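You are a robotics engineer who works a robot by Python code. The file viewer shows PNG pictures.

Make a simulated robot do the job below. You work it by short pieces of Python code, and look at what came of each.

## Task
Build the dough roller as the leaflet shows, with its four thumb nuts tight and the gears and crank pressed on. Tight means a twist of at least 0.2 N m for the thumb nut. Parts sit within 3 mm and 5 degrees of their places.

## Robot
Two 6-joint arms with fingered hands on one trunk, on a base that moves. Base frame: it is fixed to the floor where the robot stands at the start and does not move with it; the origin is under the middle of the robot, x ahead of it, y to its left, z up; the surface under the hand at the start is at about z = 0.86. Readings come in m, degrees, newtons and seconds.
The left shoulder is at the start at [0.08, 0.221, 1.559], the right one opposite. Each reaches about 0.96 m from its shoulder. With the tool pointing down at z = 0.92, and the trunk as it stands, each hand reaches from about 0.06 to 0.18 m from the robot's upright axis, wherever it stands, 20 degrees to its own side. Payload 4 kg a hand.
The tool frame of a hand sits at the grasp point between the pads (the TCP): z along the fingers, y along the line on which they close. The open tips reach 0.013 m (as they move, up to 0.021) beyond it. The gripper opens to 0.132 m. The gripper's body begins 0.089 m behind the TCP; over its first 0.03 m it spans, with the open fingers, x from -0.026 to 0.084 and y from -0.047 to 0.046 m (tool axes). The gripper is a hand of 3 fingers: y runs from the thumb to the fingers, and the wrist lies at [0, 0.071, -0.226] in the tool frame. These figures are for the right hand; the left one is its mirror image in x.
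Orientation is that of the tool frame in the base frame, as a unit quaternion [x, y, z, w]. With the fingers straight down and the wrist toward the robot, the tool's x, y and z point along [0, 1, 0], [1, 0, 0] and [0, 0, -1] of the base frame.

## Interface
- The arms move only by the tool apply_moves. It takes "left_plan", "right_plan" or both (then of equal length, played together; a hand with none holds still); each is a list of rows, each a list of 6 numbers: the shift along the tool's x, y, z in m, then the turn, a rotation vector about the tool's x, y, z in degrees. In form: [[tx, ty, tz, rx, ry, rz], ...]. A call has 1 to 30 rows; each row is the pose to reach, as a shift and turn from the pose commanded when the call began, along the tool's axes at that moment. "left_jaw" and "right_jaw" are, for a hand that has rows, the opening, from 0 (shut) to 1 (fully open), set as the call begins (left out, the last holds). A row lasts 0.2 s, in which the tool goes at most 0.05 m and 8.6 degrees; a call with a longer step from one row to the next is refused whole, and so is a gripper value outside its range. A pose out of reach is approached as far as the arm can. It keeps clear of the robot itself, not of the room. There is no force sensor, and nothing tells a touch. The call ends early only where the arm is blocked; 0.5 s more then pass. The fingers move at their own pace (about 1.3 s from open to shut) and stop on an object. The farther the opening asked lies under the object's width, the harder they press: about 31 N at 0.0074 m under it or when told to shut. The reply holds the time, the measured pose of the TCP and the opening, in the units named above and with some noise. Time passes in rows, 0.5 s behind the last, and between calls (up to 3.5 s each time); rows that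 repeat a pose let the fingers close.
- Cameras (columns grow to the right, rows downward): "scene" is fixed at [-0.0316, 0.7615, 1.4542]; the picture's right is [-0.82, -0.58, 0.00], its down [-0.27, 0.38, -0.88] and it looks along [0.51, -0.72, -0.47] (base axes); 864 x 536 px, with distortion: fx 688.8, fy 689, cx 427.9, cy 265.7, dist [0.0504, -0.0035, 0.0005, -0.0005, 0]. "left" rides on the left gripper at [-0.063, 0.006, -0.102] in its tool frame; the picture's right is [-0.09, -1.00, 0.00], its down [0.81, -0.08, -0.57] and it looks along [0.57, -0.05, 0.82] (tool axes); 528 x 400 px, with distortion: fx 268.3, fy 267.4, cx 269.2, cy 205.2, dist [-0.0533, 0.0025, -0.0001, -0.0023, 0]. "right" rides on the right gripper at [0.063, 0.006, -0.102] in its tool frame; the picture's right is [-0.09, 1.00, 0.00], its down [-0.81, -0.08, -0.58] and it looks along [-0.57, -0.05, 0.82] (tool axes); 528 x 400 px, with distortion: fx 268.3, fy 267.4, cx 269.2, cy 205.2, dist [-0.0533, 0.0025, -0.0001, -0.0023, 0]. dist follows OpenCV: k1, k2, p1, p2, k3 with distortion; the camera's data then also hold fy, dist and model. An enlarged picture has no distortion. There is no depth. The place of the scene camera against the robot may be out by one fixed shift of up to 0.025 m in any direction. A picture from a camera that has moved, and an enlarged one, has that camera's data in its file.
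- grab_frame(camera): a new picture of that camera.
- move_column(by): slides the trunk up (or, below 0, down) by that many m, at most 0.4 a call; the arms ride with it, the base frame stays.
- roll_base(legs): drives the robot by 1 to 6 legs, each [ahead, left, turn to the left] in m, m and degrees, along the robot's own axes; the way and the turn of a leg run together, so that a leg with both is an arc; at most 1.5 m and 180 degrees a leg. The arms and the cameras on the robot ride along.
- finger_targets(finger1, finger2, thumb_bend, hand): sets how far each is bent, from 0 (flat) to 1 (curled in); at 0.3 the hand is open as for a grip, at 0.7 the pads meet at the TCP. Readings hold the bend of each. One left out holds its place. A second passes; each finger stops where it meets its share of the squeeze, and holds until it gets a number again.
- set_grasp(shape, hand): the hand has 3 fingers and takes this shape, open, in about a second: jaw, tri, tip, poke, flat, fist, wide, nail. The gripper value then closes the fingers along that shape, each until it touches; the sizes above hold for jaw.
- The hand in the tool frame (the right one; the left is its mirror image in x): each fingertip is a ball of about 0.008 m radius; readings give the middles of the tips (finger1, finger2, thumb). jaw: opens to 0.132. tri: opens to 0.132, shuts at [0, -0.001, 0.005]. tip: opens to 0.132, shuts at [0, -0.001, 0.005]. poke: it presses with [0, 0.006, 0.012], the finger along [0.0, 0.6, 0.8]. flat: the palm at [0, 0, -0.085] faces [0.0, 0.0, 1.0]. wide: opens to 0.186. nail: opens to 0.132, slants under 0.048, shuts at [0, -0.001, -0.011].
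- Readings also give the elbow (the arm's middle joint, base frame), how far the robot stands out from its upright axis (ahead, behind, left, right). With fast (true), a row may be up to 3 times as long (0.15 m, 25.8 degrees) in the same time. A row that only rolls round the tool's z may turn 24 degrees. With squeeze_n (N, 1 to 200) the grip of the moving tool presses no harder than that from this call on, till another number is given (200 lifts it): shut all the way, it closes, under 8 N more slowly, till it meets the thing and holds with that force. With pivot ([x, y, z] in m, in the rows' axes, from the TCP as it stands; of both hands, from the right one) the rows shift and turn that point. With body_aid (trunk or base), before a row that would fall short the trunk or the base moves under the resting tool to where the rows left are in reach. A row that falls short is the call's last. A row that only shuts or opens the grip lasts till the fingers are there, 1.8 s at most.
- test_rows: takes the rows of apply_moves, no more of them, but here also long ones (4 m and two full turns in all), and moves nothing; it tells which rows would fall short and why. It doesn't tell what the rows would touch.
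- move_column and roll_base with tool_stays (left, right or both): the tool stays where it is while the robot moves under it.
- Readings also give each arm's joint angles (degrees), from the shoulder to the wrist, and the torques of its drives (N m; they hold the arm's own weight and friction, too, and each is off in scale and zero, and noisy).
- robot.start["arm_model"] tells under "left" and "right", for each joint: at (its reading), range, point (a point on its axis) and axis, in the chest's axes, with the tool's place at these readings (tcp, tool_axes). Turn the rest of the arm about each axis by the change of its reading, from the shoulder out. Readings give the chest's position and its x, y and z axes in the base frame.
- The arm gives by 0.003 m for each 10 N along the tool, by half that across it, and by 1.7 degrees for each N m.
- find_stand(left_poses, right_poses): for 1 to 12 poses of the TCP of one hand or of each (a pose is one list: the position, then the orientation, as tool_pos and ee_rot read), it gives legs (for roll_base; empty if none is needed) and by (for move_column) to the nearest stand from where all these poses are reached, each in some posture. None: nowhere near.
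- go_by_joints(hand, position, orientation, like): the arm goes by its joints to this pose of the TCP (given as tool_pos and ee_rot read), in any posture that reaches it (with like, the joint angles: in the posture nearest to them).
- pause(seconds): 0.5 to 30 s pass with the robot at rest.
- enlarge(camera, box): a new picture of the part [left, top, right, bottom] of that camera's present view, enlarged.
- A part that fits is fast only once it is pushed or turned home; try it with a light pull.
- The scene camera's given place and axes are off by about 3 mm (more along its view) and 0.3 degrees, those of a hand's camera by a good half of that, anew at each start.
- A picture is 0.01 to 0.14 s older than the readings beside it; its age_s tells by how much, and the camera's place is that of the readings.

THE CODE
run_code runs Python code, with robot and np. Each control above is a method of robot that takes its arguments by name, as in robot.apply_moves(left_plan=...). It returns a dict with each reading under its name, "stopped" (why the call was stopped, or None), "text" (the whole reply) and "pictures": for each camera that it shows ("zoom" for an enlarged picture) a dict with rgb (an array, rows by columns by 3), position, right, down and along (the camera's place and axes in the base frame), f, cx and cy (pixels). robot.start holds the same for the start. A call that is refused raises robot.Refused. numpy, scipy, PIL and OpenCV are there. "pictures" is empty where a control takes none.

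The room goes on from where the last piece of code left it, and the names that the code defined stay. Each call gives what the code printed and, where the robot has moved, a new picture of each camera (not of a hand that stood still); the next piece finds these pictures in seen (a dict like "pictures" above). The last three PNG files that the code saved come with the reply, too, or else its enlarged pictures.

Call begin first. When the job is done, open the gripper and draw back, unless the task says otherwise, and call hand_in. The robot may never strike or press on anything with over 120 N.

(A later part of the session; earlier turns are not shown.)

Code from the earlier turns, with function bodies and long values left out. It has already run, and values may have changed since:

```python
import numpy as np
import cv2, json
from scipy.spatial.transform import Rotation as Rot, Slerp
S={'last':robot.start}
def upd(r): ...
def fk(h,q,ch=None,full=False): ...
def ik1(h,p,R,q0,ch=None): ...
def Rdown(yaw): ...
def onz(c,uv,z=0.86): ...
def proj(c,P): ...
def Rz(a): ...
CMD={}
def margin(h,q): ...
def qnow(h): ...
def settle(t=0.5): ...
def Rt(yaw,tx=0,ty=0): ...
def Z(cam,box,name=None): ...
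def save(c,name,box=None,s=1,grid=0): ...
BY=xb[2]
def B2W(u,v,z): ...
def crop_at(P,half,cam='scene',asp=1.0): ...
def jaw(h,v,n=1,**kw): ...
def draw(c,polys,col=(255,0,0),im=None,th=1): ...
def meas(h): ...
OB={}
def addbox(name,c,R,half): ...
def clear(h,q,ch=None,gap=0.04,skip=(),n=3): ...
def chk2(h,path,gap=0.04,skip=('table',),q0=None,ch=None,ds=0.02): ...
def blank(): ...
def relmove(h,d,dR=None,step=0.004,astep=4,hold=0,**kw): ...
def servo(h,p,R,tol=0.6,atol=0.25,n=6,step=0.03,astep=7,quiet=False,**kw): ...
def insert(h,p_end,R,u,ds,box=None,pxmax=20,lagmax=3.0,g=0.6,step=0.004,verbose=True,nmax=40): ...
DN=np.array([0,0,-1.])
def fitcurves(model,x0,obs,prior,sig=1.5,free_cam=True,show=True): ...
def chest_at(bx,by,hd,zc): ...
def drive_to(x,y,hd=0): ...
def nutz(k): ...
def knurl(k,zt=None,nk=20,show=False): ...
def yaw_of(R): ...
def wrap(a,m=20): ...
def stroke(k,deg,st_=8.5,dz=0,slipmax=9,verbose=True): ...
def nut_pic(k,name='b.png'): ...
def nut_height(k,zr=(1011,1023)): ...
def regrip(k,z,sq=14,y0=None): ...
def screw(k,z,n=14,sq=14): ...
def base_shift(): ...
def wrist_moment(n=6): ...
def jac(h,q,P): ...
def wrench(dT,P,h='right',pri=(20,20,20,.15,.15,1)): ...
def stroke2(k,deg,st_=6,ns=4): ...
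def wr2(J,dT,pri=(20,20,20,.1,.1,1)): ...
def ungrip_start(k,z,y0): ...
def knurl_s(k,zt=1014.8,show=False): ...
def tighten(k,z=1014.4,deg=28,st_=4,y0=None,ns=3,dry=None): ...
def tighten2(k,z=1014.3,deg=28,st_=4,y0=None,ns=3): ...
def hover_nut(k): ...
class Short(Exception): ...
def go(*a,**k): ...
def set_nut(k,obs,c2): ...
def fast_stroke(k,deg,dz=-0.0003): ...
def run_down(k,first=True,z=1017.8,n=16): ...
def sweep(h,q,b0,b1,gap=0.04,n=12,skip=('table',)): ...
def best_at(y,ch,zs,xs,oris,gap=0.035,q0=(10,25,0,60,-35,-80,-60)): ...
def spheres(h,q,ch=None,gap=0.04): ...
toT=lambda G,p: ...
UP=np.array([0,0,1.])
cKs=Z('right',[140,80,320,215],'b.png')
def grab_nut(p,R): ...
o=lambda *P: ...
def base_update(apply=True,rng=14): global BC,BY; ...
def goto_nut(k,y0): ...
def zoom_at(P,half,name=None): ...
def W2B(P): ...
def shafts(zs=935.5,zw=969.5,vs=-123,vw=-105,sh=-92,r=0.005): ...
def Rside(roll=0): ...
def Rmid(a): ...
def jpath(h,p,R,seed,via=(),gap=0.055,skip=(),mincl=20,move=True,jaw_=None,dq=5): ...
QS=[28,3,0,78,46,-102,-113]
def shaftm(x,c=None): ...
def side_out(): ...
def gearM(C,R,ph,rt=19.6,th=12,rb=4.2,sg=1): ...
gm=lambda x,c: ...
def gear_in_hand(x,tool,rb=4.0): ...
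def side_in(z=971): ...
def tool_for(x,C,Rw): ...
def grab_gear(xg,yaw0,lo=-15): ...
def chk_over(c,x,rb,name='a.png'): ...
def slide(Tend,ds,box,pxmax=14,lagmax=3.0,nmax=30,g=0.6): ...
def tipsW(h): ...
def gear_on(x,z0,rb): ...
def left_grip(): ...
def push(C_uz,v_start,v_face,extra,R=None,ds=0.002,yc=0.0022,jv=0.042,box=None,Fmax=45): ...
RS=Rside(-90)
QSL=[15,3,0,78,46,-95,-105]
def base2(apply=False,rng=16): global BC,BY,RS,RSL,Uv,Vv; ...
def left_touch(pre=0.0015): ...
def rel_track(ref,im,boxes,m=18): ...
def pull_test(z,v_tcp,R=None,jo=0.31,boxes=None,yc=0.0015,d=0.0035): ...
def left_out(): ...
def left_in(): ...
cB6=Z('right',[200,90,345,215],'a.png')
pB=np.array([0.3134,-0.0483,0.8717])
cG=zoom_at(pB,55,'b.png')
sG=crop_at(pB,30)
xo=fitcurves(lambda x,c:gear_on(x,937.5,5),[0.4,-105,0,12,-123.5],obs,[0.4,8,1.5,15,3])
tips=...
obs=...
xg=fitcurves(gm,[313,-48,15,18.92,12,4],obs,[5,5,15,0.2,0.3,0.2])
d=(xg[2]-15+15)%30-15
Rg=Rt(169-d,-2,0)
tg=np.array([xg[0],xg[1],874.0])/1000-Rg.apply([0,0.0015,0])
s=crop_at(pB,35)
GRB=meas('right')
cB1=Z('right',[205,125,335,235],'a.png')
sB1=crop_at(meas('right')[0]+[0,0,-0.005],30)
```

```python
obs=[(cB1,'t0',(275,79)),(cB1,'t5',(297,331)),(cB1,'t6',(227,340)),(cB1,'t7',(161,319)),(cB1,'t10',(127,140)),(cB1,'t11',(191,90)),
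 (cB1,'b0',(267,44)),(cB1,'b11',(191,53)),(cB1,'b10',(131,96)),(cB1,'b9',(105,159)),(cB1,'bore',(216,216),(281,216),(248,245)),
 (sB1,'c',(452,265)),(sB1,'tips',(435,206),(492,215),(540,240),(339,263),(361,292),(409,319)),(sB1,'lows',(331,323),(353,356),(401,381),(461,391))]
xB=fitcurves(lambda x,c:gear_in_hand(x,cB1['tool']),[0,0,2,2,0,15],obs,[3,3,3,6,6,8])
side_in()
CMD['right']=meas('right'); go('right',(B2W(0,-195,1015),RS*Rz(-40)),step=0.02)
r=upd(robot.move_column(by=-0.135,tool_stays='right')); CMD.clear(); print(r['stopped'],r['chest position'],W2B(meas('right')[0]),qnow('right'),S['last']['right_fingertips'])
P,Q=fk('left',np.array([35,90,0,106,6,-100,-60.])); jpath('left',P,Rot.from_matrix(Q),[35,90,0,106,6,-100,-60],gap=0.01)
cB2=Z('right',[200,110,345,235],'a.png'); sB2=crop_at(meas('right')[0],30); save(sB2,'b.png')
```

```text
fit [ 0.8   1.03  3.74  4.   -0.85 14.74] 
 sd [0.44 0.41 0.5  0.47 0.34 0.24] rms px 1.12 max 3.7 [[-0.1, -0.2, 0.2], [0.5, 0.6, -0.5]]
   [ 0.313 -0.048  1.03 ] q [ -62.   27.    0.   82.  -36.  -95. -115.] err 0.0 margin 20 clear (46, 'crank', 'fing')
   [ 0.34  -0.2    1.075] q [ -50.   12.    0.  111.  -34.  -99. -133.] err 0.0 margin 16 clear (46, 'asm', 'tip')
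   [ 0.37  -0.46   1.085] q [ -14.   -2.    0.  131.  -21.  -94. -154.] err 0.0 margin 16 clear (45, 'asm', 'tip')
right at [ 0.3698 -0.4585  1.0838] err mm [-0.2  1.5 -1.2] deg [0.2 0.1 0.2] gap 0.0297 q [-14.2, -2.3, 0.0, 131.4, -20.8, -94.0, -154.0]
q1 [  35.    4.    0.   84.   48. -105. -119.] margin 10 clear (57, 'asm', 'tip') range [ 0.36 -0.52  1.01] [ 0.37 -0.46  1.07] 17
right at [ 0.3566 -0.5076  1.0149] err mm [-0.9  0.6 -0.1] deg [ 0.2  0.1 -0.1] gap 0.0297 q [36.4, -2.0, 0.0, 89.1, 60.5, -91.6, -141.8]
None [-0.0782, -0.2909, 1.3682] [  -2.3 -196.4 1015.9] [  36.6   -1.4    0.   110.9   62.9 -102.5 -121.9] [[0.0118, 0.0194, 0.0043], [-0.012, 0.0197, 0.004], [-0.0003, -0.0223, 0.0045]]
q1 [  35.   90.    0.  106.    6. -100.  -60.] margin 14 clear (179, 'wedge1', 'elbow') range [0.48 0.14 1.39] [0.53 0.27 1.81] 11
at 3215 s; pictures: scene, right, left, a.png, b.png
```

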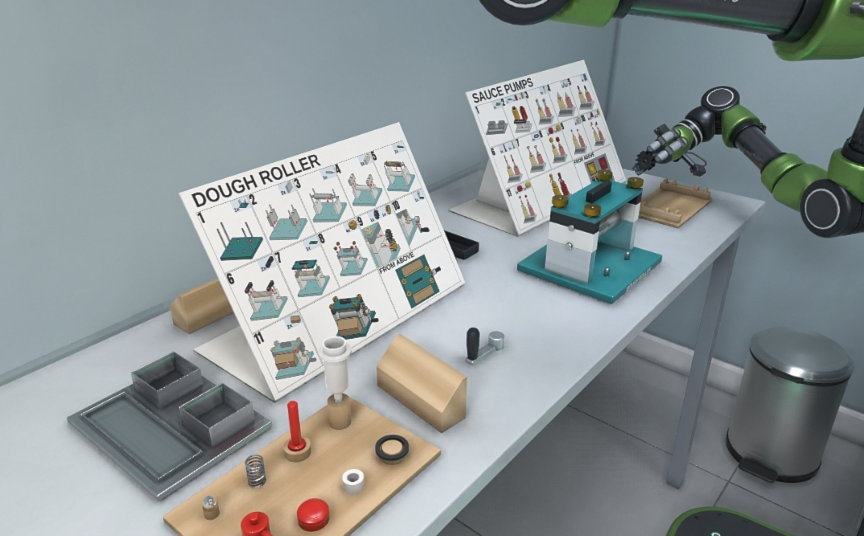

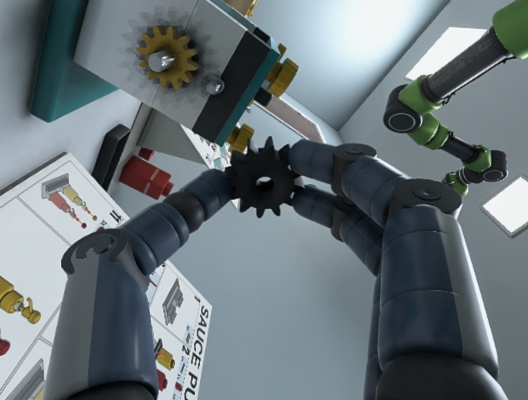

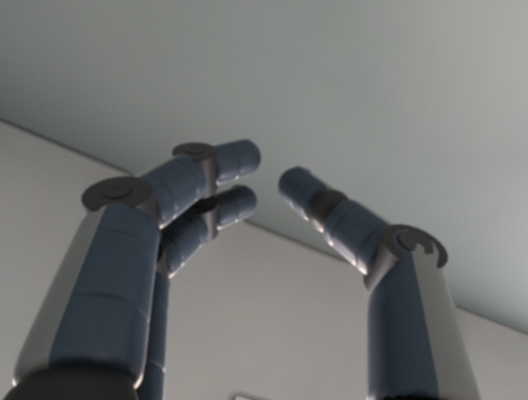

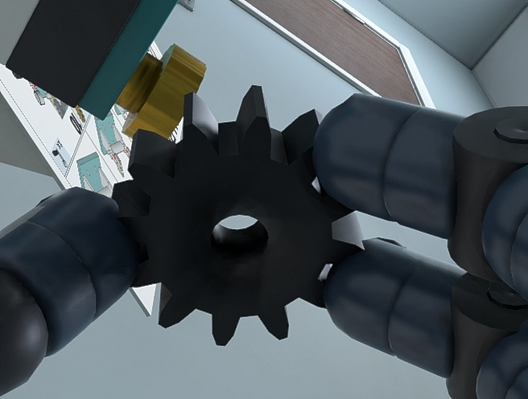

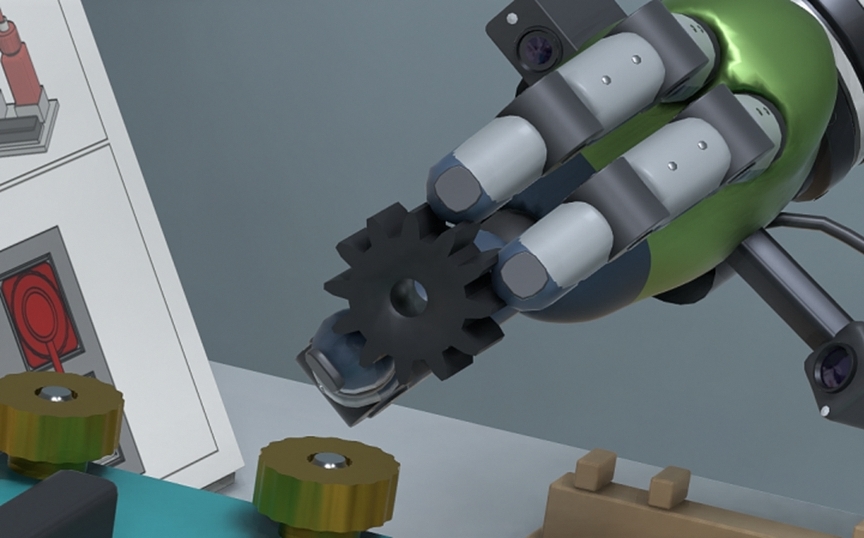

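```python
obs=[(cB2,'t0',(260,118)),(cB2,'t5',(281,339)),(cB2,'t6',(220,345)),(cB2,'t7',(164,325)),(cB2,'t10',(133,166)),(cB2,'t11',(188,126)),
 (cB2,'b0',(256,87)),(cB2,'b11',(190,94)),(cB2,'b10',(138,131)),(cB2,'b9',(116,185)),(cB2,'bore',(211,242),(268,242),(240,266)),
 (sB2,'bore2',(390,297),(428,297),(409,277),(409,318)),(sB2,'lows',(409,213),(368,221),(337,247),(325,287),(333,331),(362,364),(403,384),(445,379),(477,353),(494,310))]
xB2=fitcurves(lambda x,c:gear_in_hand(x,cB2['tool']),xB,obs,[3,3,3,6,6,8])
base_update(); Uv=Rz(BY).apply([1,0,0]); Vv=Rz(BY).apply([0,1,0]); RS=Rside(-90)
de=-60-xB2[5]+0.35; RW=RS*Rz(de); print(de)
T=tool_for(xB2,B2W(0.4,-105-12-14,970.8),RW)
pa=[(B2W(0,-160,1005),RS*Rz(-65)),(T[0]+[0,0,0.012],T[1]),T]
e,cl,q=chk2('right',pa,gap=0.03,skip=('shaft',)); assert e<0.5 and cl>8
CMD['right']=meas('right'); go('right',pa[:2],step=0.015); servo('right',*T,n=3)
cB3=Z('right',[190,70,345,235],'a.png'); print(S['last']['right_fingertips'],cB3['rgb'].shape); chk_over(cB3,xB2,4.0,'b.png')
```

```text
fit [ 0.8   0.36  4.29  1.79 -0.42 14.59] 
 sd [0.42 0.41 0.6  0.55 0.53 0.27] rms px 1.16 max 3.2 [[-0.1, 0.0, -0.1], [0.3, -0.1, 0.5]]
base dx,dy,deg [ 0.22  0.47 -0.05] res [0.1 0.2 0.1 0.2 0.2]
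-74.24123288115265
   [ 0.36  -0.473  1.005] q [  33.   -7.    0.  110.   72.  -85. -145.] err 0.0 margin 16 clear (35, 'cradle', 'cam')
   [ 0.363 -0.449  0.983] q [  29.   -8.    0.  106.   78.  -79. -157.] err 0.0 margin 15 clear (23, 'cradle', 'cam')
   [ 0.363 -0.449  0.971] q [  29.   -8.    0.  104.   78.  -78. -159.] err 0.0 margin 13 clear (16, 'cradle', 'cam')
right at [ 0.3619 -0.4484  0.9839] err mm [-1.5  0.5  0.4] deg [ 0.1 -0.4 -0.2] gap 0.0297 q [29.2, -8.8, 0.0, 106.9, 78.4, -79.0, -157.6]
right at [ 0.3634 -0.4489  0.9712] off [ 0.   0.  -0.3] 0.07 n 3 gap 0.0297 q [29.1, -8.5, 0.0, 104.7, 78.6, -78.6, -159.4]
[[0.0118, 0.0194, 0.0043], [-0.012, 0.0197, 0.004], [-0.0003, -0.0223, 0.0045]] (399, 528, 3)
near face [   0.4 -131.   970.5] far face [   0.4 -119.   970.5]
at 3219 s; pictures: scene, right, a.png, b.png
```

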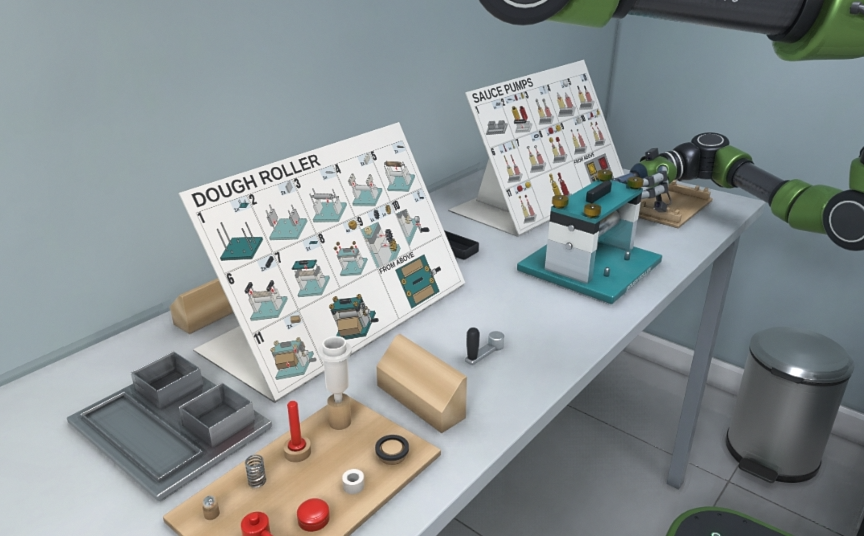

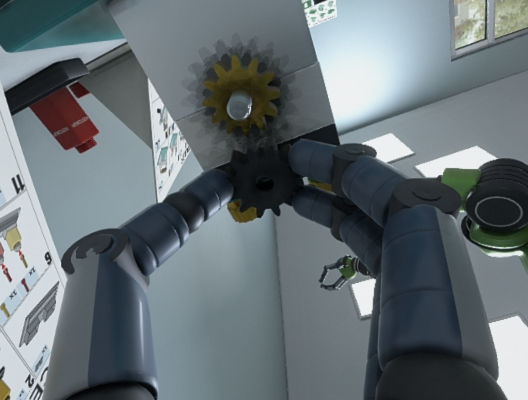

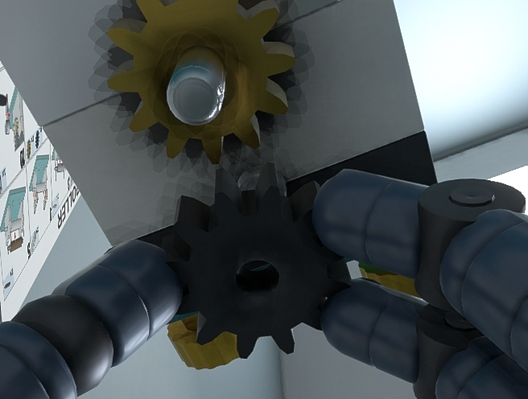

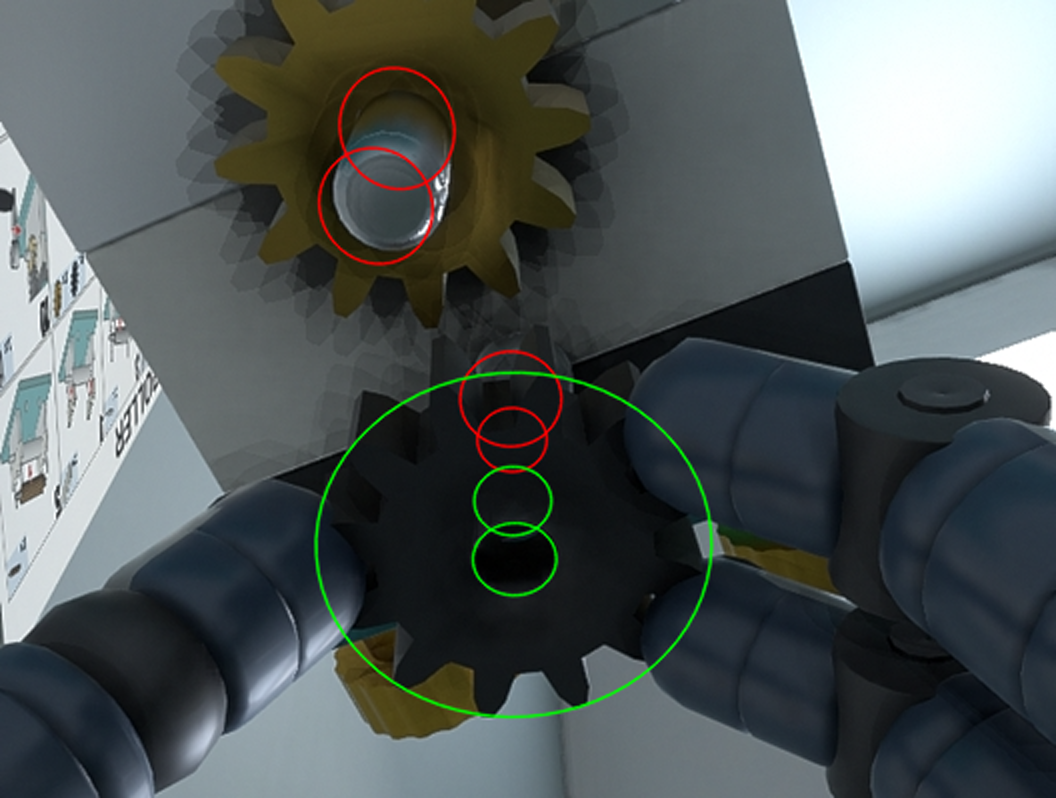

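```python
gt={2:(254,147),3:(215,163),4:(171,158),5:(130,129),6:(108,83),7:(108,35),1:(285,111),0:(294,62),11:(278,11)}
obs=[(cB3,'t%d'%k,p) for k,p in gt.items()]+[(cB3,'tip',(192,101))]
xo=fitcurves(lambda x,c:gear_on(x,937.5,5),[0.4,-103,0,14.65,-122.7],obs,[2,0.7,2,5,0.7],free_cam=False)
cB3b=Z('right',[215,125,315,225],'a.png')
im=cB3b['rgb'].astype(np.float32); im=np.clip(im*3,0,255).astype(np.uint8); G=gear_in_hand(xB2,cB3b['tool'],4.0)
for k in range(12):
    for t in 'tb': cv2.circle(im,tuple(proj(cB3b,G[t+str(k)][0])[0].round().astype(int).tolist()),2,(255,0,0),-1)
save(cv2.resize(draw(cB3b,G['bore'],im=im),None,fx=2,fy=2,interpolation=cv2.INTER_CUBIC),'a.png')
```

```text
fit [  -0.77 -102.35   -0.05   14.71 -122.82] 
 sd [0.12 0.47 0.13 0.31 0.59] rms px 1.1 max 2.7 [[0.0, 0.0, 0.0]]
at 3219 s; pictures: a.png
```

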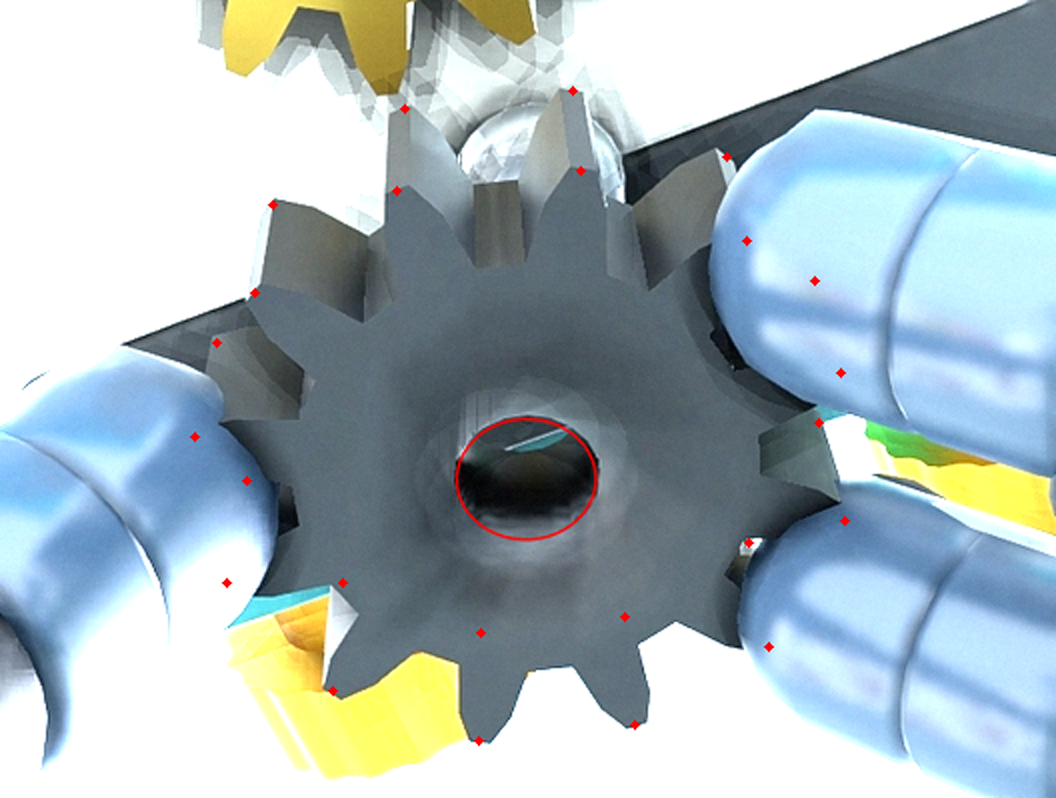

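```python
TB=lambda v:tool_for(xB2,B2W(-0.6,v,970.75),RW)
servo('right',*TB(-121),n=4,tol=0.5,step=0.005)
GBOX=[243,158,288,205]
ok=slide(TB(-110),0.002,GBOX,pxmax=22,lagmax=3.5)
c=Z('right',[205,95,325,225]); save(np.clip(c['rgb'].astype(np.float32)*2,0,255).astype(np.uint8),'a.png'); print(S['last']['right_fingertips'],S['last']['right_finger_gap'])
```

```text
right at [ 0.3637 -0.4377  0.9714] off [0.6 1.2 0. ] 0.18 n 4 gap 0.0297 q [27.5, -9.6, 0.0, 105.8, 78.2, -77.1, -159.0]
  rem 8.4 lat [-1.  -1.4] lag 0.6 slip (0, 0, 0.8) F [1. 2. 0.]
  rem 6.1 lat [1.  0.2] lag 0.3 slip (0, 0, 0.81) F [-0.  1. -0.]
  rem 3.6 lat [-1.   0.1] lag -0.1 slip (-6, -8, 0.58) F [-1.  1.  1.]
  rem 2.4 lat [0.4 0.4] lag 0.7 slip (0, -25, 0.13) F [-1.  3.  1.]
  guard stop
[[0.0117, 0.0143, 0.0045], [-0.0123, 0.0153, 0.0047], [0.0001, -0.0183, 0.0032]] 0.0217
at 3229 s; pictures: scene, right, a.png
```

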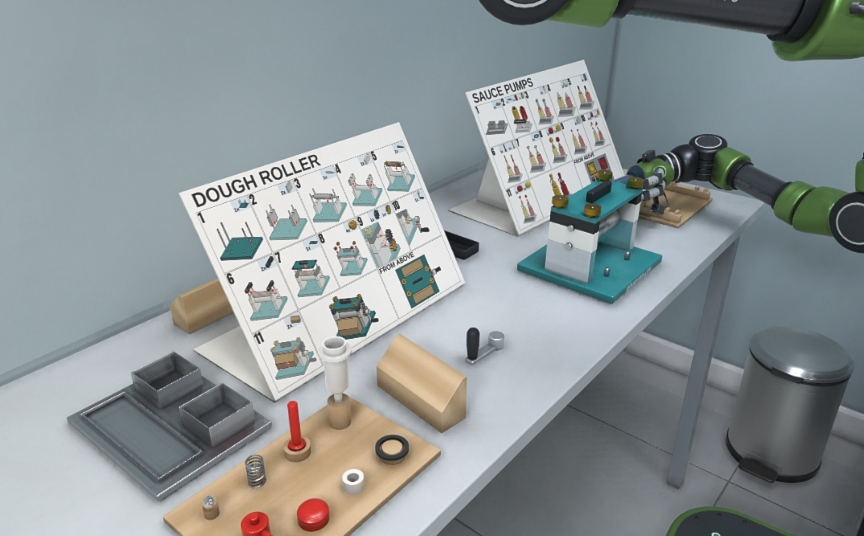

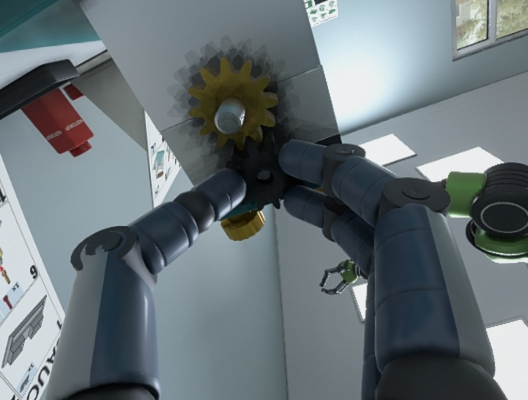

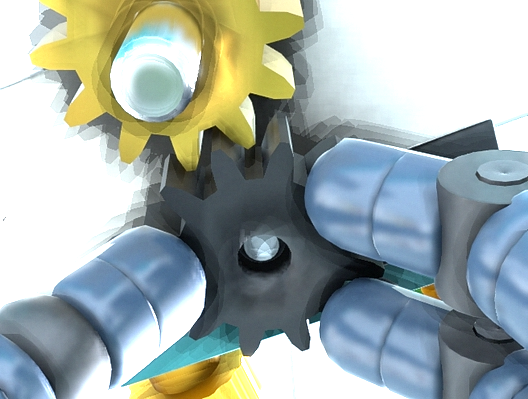

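```python
jaw('right',0.33,n=2); CMD['right']=meas('right'); relmove('right',-Vv*0.004)
cB7=Z('right',[200,70,330,220]); save(cv2.resize(np.clip(cB7['rgb'].astype(np.float32)*2,0,255).astype(np.uint8),None,fx=2,fy=2,interpolation=cv2.INTER_CUBIC),'a.png')
RSL=Rot.from_matrix(np.c_[Uv,UP,-Vv])
for v,z in ((175,1010),(135,962),(105,955)):
    q,e=ik1('left',B2W(20,v,z),RSL,QSL); print(q.round(0),round(e,1),round(margin('left',q)),clear('left',q,None,0.01,('asm',),2))
```

```text
[  20.   10.    0.   97.   55. -115.  -92.] 16.9 0 [(52, 'crank', 'palm'), (90, 'table', 'fing')]
[  15.    9.    0.   92.   51. -112.  -94.] 0.0 3 [(26, 'crank', 'palm'), (48, 'table', 'fing')]
[  11.    8.    0.   92.   51. -109.  -92.] 0.0 6 [(41, 'crank', 'neck'), (41, 'table', 'fing')]
at 3231 s; pictures: scene, right, a.png
```

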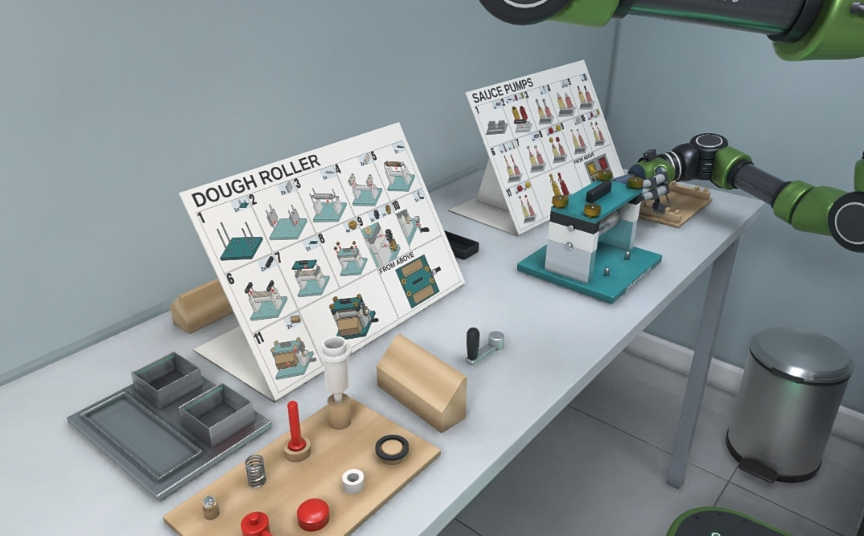

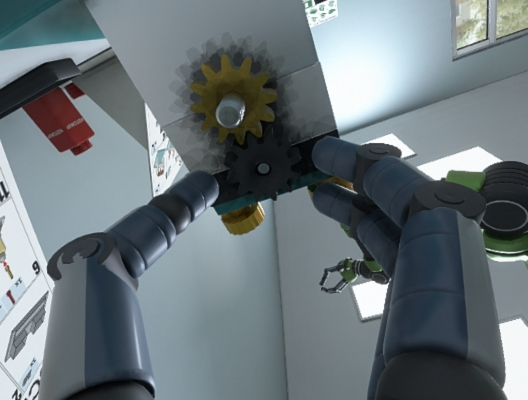

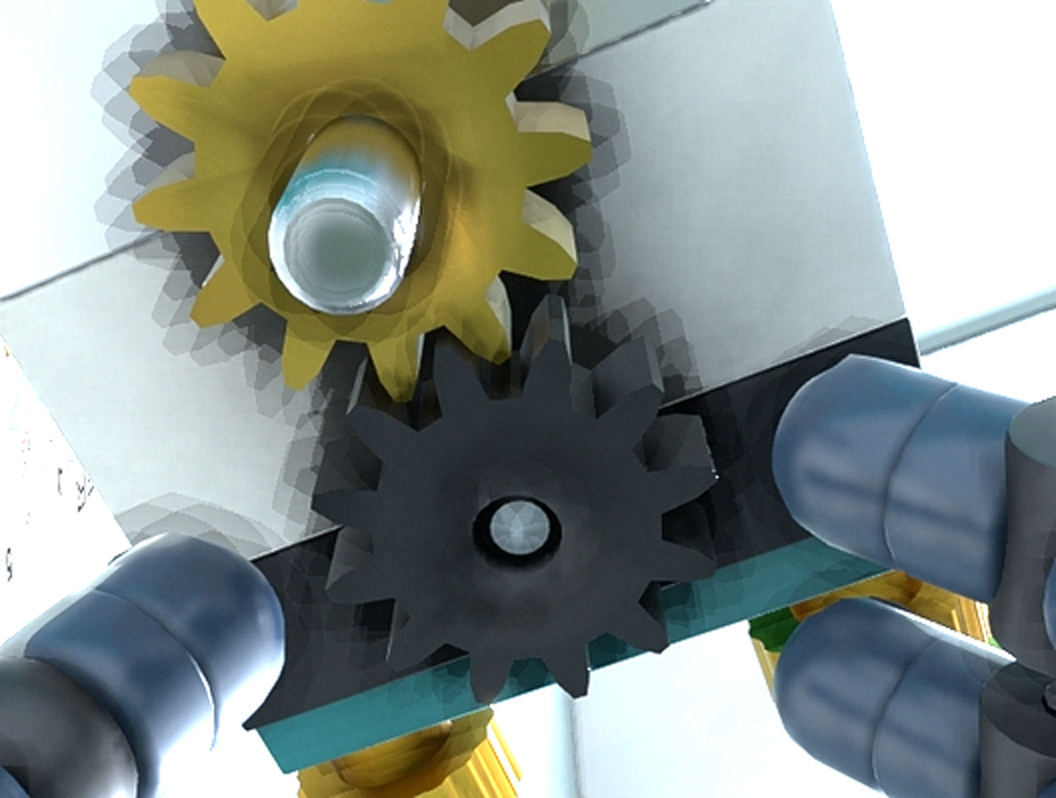

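```python
CMD['right']=meas('right'); relmove('right',-Vv*0.022,step=0.01); R2=RS*Rz(-35)
go('right',(B2W(0,-145,972),R2),step=0.01)
r=upd(robot.move_column(by=0.125,tool_stays='right')); CMD.clear(); print(r['stopped'],r['chest position'],W2B(meas('right')[0]),qnow('right'))
P,Q=fk('left',np.array([35,40,0,120,10,-100,-100.])); jpath('left',P,Rot.from_matrix(Q),[35,40,0,120,10,-100,-100],gap=0.01)
left_in()
lag=push((0.2,970.8),-112,-106,13,R=R2,yc=0.0005,jv=0.04)
print(base2()); cP=Z('right',[200,100,345,225],'a.png')
```

```text
right at [ 0.3629 -0.4602  0.9726] err mm [ 1.4 -1.7  0.6] deg [ 0.2 -0.4  0.3] gap 0.0443 q [29.0, -5.0, 0.0, 107.8, 59.1, -95.5, -121.0]
None [-0.0781, -0.2898, 1.4911] [   0.9 -144.8  972.3] [  28.9   -3.7    0.    85.6   59.   -84.6 -138.9]
q1 [  35.   40.    0.  120.   10. -100. -100.] margin 14 clear (264, 'wedge1', 'upper') range [0.5  0.15 1.42] [0.57 0.18 1.89] 12
q1 [  20.   11.    0.   77.   47. -107. -108.] margin 8 clear (60, 'crank', 'palm') range [ 0.4  -0.14  1.01] [0.55 0.14 1.37] 14
left at [ 0.4057 -0.21    0.9549] off [ 1.5 -2.8 -0.1] 0.3 n 2 gap 0.0089 q [11.8, 10.0, 0.0, 68.8, 47.9, -94.9, -109.2]
  rem 0.8 lat [-1.3  0.1  0. ] lag -0.3 slip (0, 0) [10.91, 8.16]
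  rem 2.1 lat [ 2.2 -0.2 -1.4] lag 2.2 slip (0, 0) [11.2, 8.03]
  guard stop
[ 24.4 103.9 954.2] [-1.45, 11.16, 1.95, 8.11, 0.86, -0.69, 0.12] (array([-0.  , -0.03, -0.01]), array([0. , 0. , 0. , 0.1, 0. , 0. ]))
right at [ 0.3642 -0.4388  0.9697] off [ 0.6  0.3 -0.7] 0.33 n 3 gap 0.0443 q [25.8, -4.8, 0.0, 86.8, 58.7, -82.1, -136.9]
right at [ 0.3636 -0.4391  0.9707] off [0.1 0.  0.3] 0.23 n 1 gap 0.0052 q [25.9, -4.9, 0.0, 86.7, 59.1, -82.1, -137.3]
[[0.0122, 0.0114, 0.0052], [-0.0123, 0.0101, 0.0047], [0.0003, -0.0119, 0.0043]]
  past -3.3 lag 1.3 F [ 0.  1. -0.] tips z [5.2, 4.7, 4.3] left v 104.6 [ 0.01 -0.12 -0.02]
  past -1.4 lag 1.5 F [1. 1. 0.] tips z [5.2, 4.7, 4.3] left v 105.2 [ 0.02 -0.12 -0.02]
  past 1.2 lag 0.9 F [-0. -0.  0.] tips z [5.2, 4.7, 4.3] left v 104.9 [ 0.01 -0.12 -0.02]
  past 1.9 lag 2.1 F [-1.  2.  0.] tips z [5.2, 4.7, 4.3] left v 104.8 [ 0.01 -0.13 -0.02]
  past 1.9 lag 4.1 F [-3.  7.  1.] tips z [5.2, 3.6, 4.2] left v 104.7 [ 0.01 -0.13 -0.02]
  past 2.1 lag 5.9 F [-0. 10.  1.] tips z [5.2, 5.2, 4.2] left v 104.7 [ 0.01 -0.13 -0.02]
  past 2.5 lag 7.5 F [-0. 15. -1.] tips z [5.2, 5.2, 4.2] left v 104.6 [ 0.01 -0.13 -0.02]
  past 2.8 lag 9.2 F [ 0. 18. -0.] tips z [4.8, 5.8, 4.0] left v 104.8 [ 0.01 -0.13 -0.02]
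  past 2.6 lag 11.5 F [ 0. 25. -1.] tips z [5.1, 5.0, 4.0] left v 104.7 [ 0.01 -0.12 -0.02]
  past 1.4 lag 14.7 F [ 0. 28. -3.] tips z [4.8, 5.0, 4.0] left v 104.6 [ 0.01 -0.12 -0.02]
(array([ 0.01, -0.12, -0.02]), array([0.1, 0. , 0.1, 0.3, 0.1, 0.1]))
at 3268 s; pictures: scene, right, left, a.png
```

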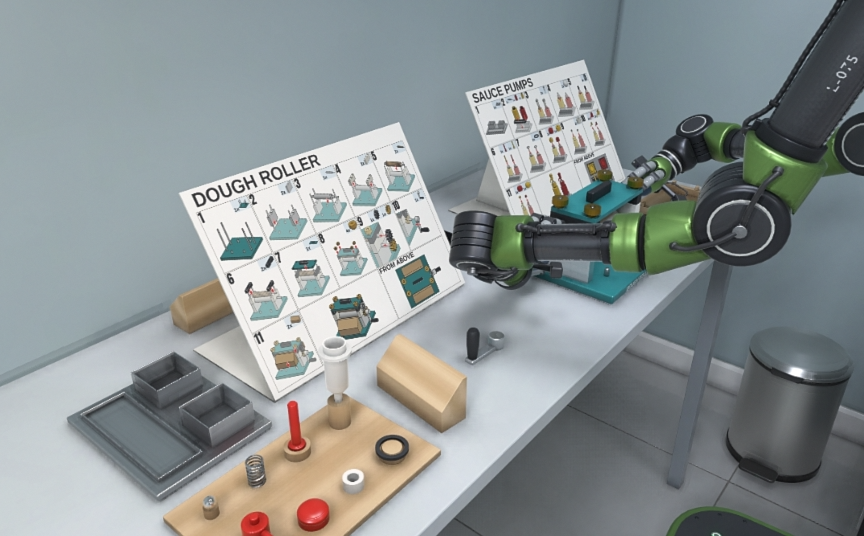

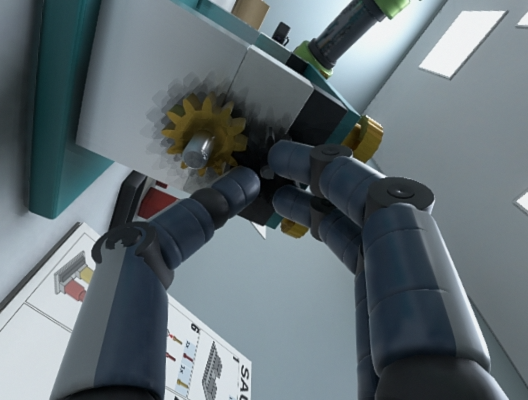

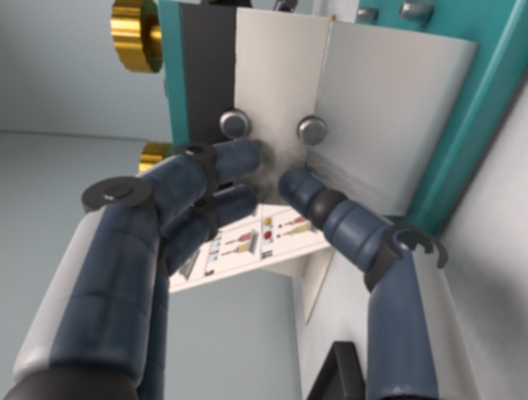

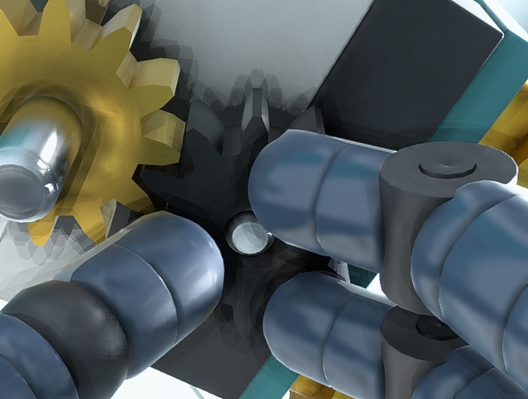

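```python
for i in range(2):
    relmove('right',Vv*0.002); print(W2B(meas('right')[0]),base2()[0])
relmove('right',-Vv*0.026,step=0.005); jaw('right',0.33,n=2); print(W2B(meas('right')[0]))
cB8=Z('right',[185,90,325,220]); save(cv2.resize(np.clip(cB8['rgb'].astype(np.float32)*1.8,0,255).astype(np.uint8),None,fx=2,fy=2,interpolation=cv2.INTER_CUBIC),'a.png')
```

```text
[   1.4 -117.7  970.1] [ 0.02 -0.12 -0.03]
[   1.9 -117.1  969.7] [ 0.01 -0.12 -0.02]
[   0.5 -124.8  969.9]
at 3273 s; pictures: scene, right, left, a.png
```

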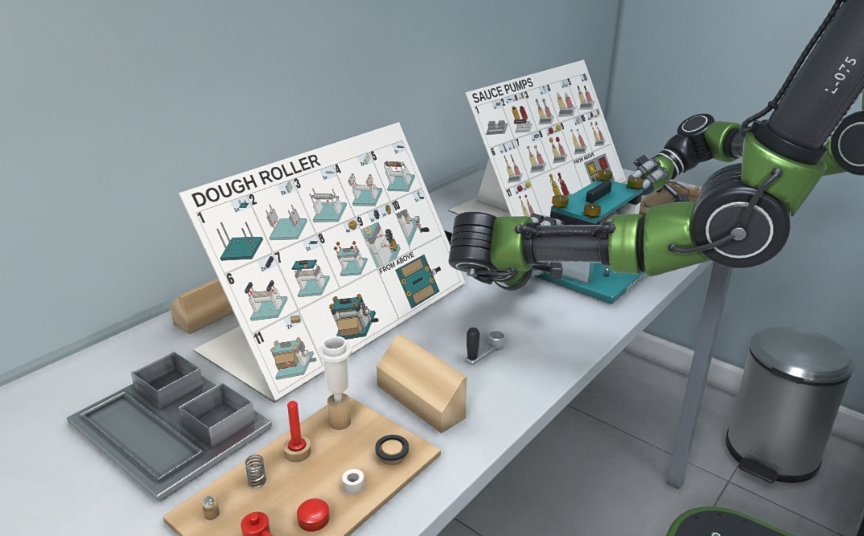

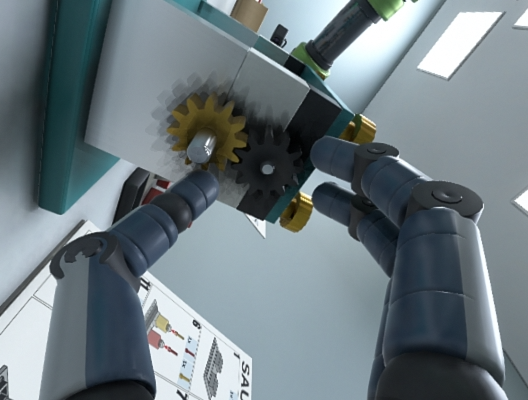

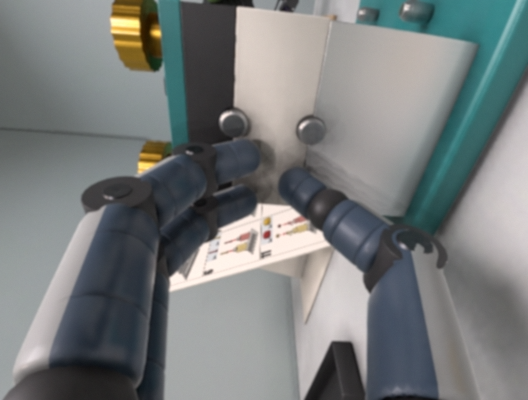

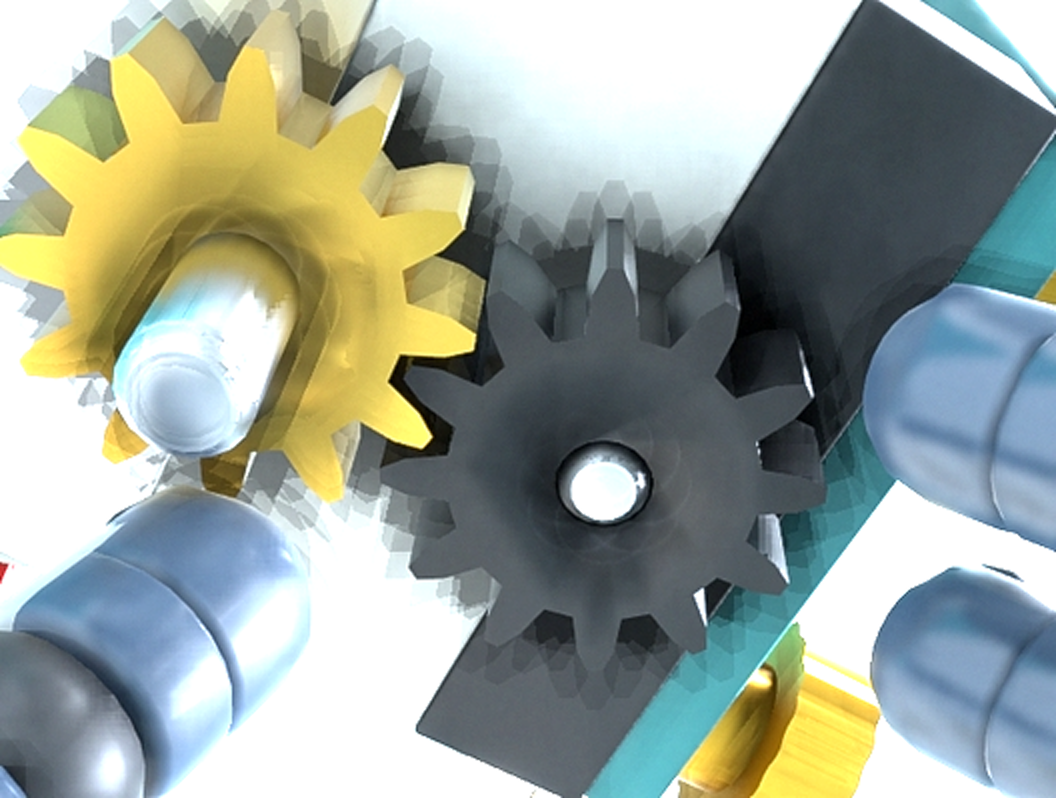

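```python
left_out(); P,Q=fk('left',np.array([35,90,0,106,6,-100,-60.])); jpath('left',P,Rot.from_matrix(Q),[35,90,0,106,6,-100,-60],gap=0.01)
CMD['right']=meas('right'); go('right',(B2W(0,-146,972),R2),step=0.01)
r=upd(robot.move_column(by=-0.12,tool_stays='right')); CMD.clear(); print(r['stopped'],r['chest position'],W2B(meas('right')[0]))
R3=RS*Rz(-75); CMD['right']=meas('right'); go('right',(B2W(-0.5,-140,971),R3),step=0.01); jaw('right',0.31,n=2)
servo('right',B2W(-0.6,-122,970.8)-R3.apply([0,0.0015,0]),R3,n=2,step=0.006)
tg=B2W(-0.6,-107,970.8)-R3.apply([0,0.0015,0]); insert('right',tg,R3,Vv,0.004,verbose=True,lagmax=3)
ZB=[200,100,345,225]; c=Z('right',ZB); save(np.clip(c['rgb'].astype(np.float32)*1.8,0,255).astype(np.uint8),'a.png')
```

```text
q1 [  45.   45.    0.  120.    5. -100. -100.] margin 8 clear (78, 'asm', 'tip') range [ 0.41 -0.13  1.02] [0.53 0.28 1.47] 15
q1 [  35.   90.    0.  106.    6. -100.  -60.] margin 14 clear (287, 'pumpkit', 'elbow') range [0.48 0.14 1.51] [0.53 0.27 1.93] 11
right at [ 0.3618 -0.4584  0.9712] err mm [ 0.4  1.1 -0.8] deg [ 0.1 -0.   0.1] gap 0.0426 q [29.1, -4.0, 0.0, 86.1, 58.8, -84.8, -138.6]
None [-0.0772, -0.2906, 1.3731] [  -0.1 -145.3  972.9]
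right at [ 0.362  -0.4559  0.9704] err mm [ 0.6 -2.4 -0.6] deg [-0.2  0.1 -0.1] gap 0.0426 q [30.4, -9.7, 0.0, 104.8, 78.9, -77.8, -161.0]
right at [ 0.3637 -0.4349  0.9705] off [-0.5  0.7  0. ] 0.27 n 2 gap 0.0407 q [27.1, -10.8, 0.0, 105.6, 79.0, -74.4, -160.7]
  rem 10.6 lat [ 1.3 -0.1  0.3] lag 0.3 slip (0, 0) [3.78, 7.32]
  rem 7.6 lat [-1.6  0.1 -0.7] lag 1.3 slip (0, 0) [3.9, 7.55]
  rem 2.7 lat [-1.5  0.1  0.2] lag 0.4 slip (0, 0) [4.12, 7.14]
  rem -0.6 lat [-0.2  0.   1. ] lag 0.1 slip (0, 0) [3.56, 7.52]
at 3295 s; pictures: scene, right, left, a.png
```

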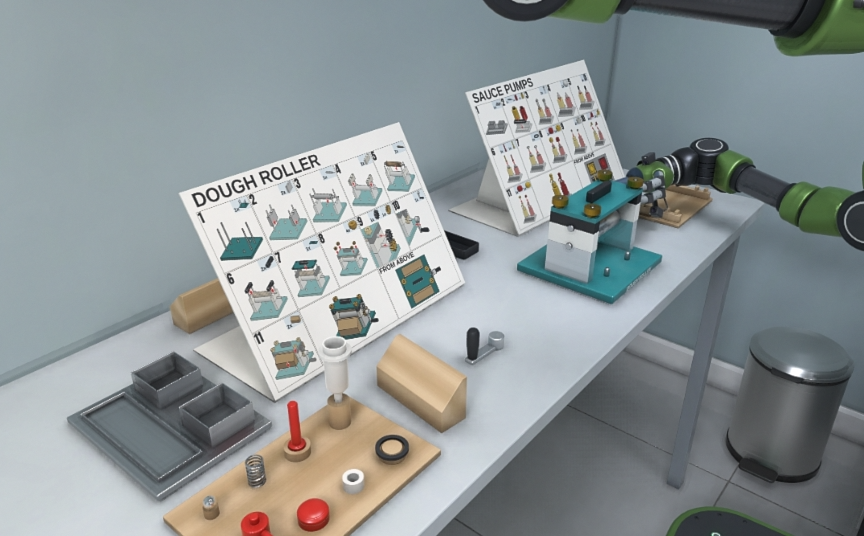

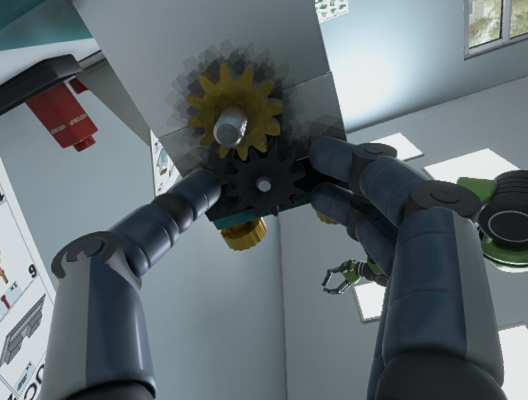

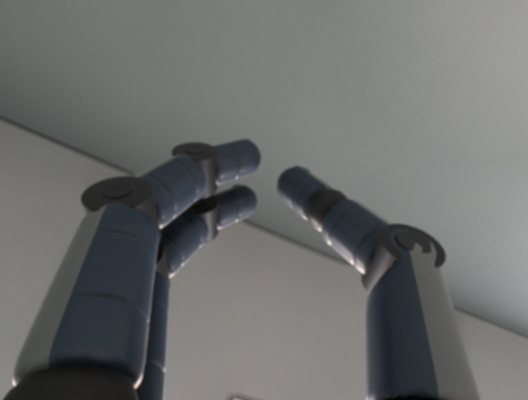

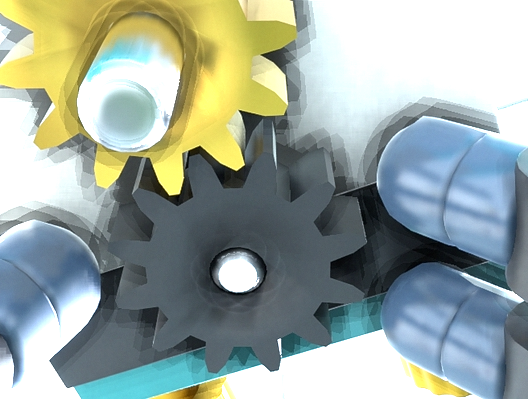

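```python
jaw('right',0,squeeze_n=9); settle(); print('gap',S['last']['right_finger_gap'],S['last']['right_fingertips'])
ref=Z('right',ZB)['rgb']; T0=wrist_moment(2); p0=meas('right')[0]
for i in range(2):
    relmove('right',-Vv*0.0027); pm=meas('right')[0]; F=Rz(-BY).apply(wr2(jac('right',qnow('right'),pm),wrist_moment(2)-T0)[:3]); im=Z('right',ZB)['rgb']
    print('adv %.1f'%((pm-p0)@Vv*1000),'dF',F.round(0),base2()[0])
relmove('right',Vv*0.0065); jaw('right',0.31,n=2); settle()
save(np.clip(np.hstack([ref,im]).astype(np.float32)*1.8,0,255).astype(np.uint8),'a.png')
```

```text
gap 0.0281 [[0.0118, 0.0224, 0.0047], [-0.013, 0.0233, 0.0044], [0.0006, -0.0235, 0.0038]]
adv -2.1 dF [ 1. -1.  0.] [ 0.04 -0.06 -0.02]
adv -3.1 dF [ 1. -4.  2.] [ 0.04 -0.07 -0.03]
at 3304 s; pictures: scene, a.png
```

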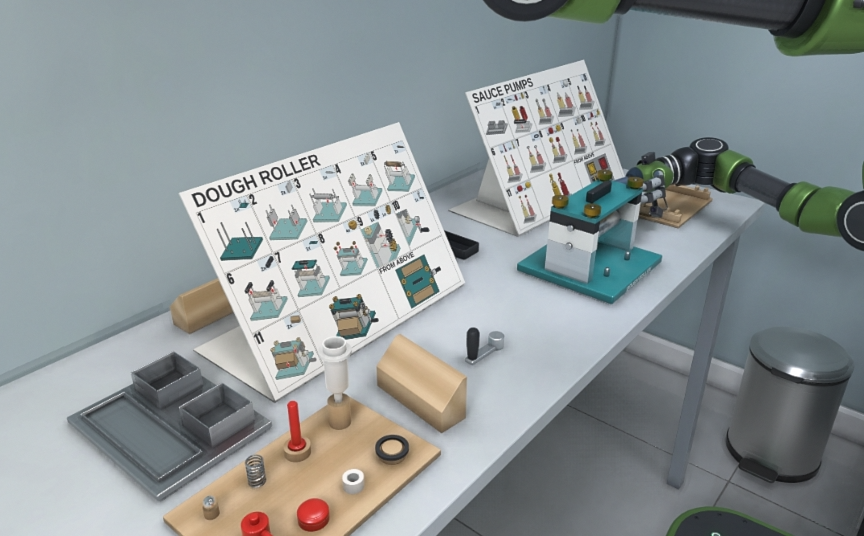

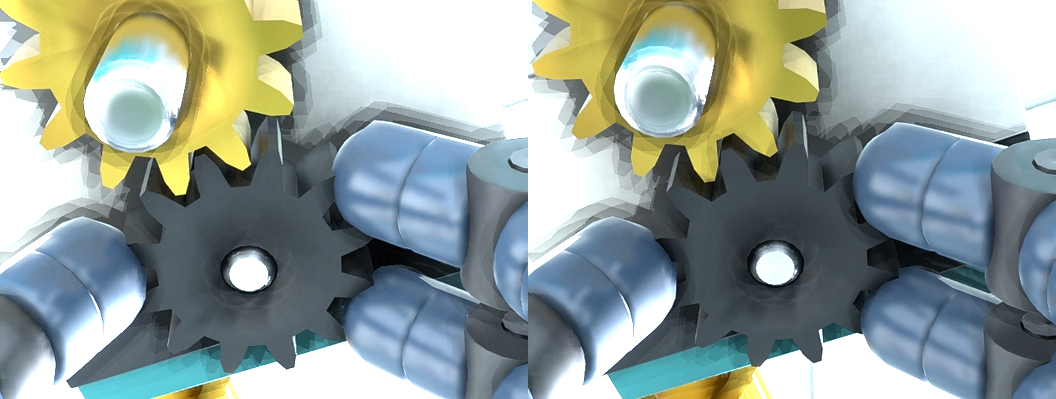

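```python
CMD['right']=meas('right'); relmove('right',-Vv*0.036,step=0.008); go('right',(B2W(0,-150,985),RS*Rz(-35)),step=0.012)
r=upd(robot.move_column(by=0.127,tool_stays='right')); CMD.clear(); print(r['stopped'],r['chest position'],W2B(meas('right')[0]))
addbox('shaft',B2W(0,-108,952),Rz(BY),[0.019,0.017,0.038])
assert side_out()
print(sweep('right',qnow('right'),S['last']['robot x, y, heading'],(-0.08,-0.17,0)))
drive_to(-0.08,-0.17,0)
pHub=onz(cKs,(170,262),0.8777); print(pHub)
R=Rdown(170); pa=[(np.array([0.36,-0.15,1.075]),Rdown(170)),(np.r_[pHub[:2],1.02],R),(np.r_[pHub[:2],0.94],R)]
e,cl,q=chk2('right',pa,gap=0.04); assert e<0.5 and cl>5
CMD['right']=meas('right'); go('right',pa,step=0.03,jaw=0.32); servo('right',*pa[-1],n=2)
cG=zoom_at(pHub+[0,0.02,0],75,'a.png'); sG=crop_at(pHub+[0.005,0.028,0.005],45); save(sG,'b.png')
```

```text
right at [ 0.3598 -0.4616  0.9838] err mm [-1.3  1.9 -1.2] deg [-0.3  0.2 -0.2] gap 0.0412 q [29.6, -5.0, 0.0, 109.3, 58.6, -96.8, -119.8]
None [-0.0789, -0.2913, 1.4976] [  -0.3 -149.8  983.5]
right at [ 0.3556 -0.5192  1.0094] err mm [-0.9 -0.9 -0.6] deg [ 0.2 -0.2  0. ] gap 0.0412 q [35.4, 2.7, 0.0, 86.2, 48.5, -106.4, -118.6]
q1 [ -14.   -1.    0.  131.  -21.  -94. -154.] margin 9 clear (54, 'asm', 'tip') range [ 0.36 -0.51  1.01] [ 0.37 -0.46  1.09] 17
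(140, 'asm', 'tip')
edge 0.352 leg 0.33
None [] [-0.0788, -0.1695, -0.2] [0.585, 0.29, 0.516, 0.308] [-0.0761, -0.171, 1.497]
[0.386  0.0082 0.8777]
   [ 0.36  -0.15   1.075] q [ -41.    8.    0.  118.  -30.  -97. -141.] err 0.0 margin 16 clear (48, 'asm', 'tip')
   [0.386 0.008 1.02 ] q [ -53.   24.    0.   85.  -35.  -88. -123.] err 0.0 margin 19 clear (82, 'asm', 'tip')
   [0.386 0.008 0.94 ] q [ -53.   22.    0.   74.  -36.  -78. -116.] err 0.0 margin 29 clear (14, 'crank', 'tip')
right at [0.3841 0.0079 0.9408] err mm [-1.9 -0.3  0.8] deg [ 0.2 -0.   0. ] gap 0.0415 q [-52.7, 21.1, 0.0, 76.2, -35.6, -78.5, -115.9]
right at [0.3871 0.0066 0.9409] off [ 1.1 -1.6  0.9] 0.54 n 2 gap 0.0415 q [-52.6, 21.3, 0.0, 75.7, -36.0, -78.4, -116.0]
at 3324 s; pictures: scene, right, left, a.png, b.png
```

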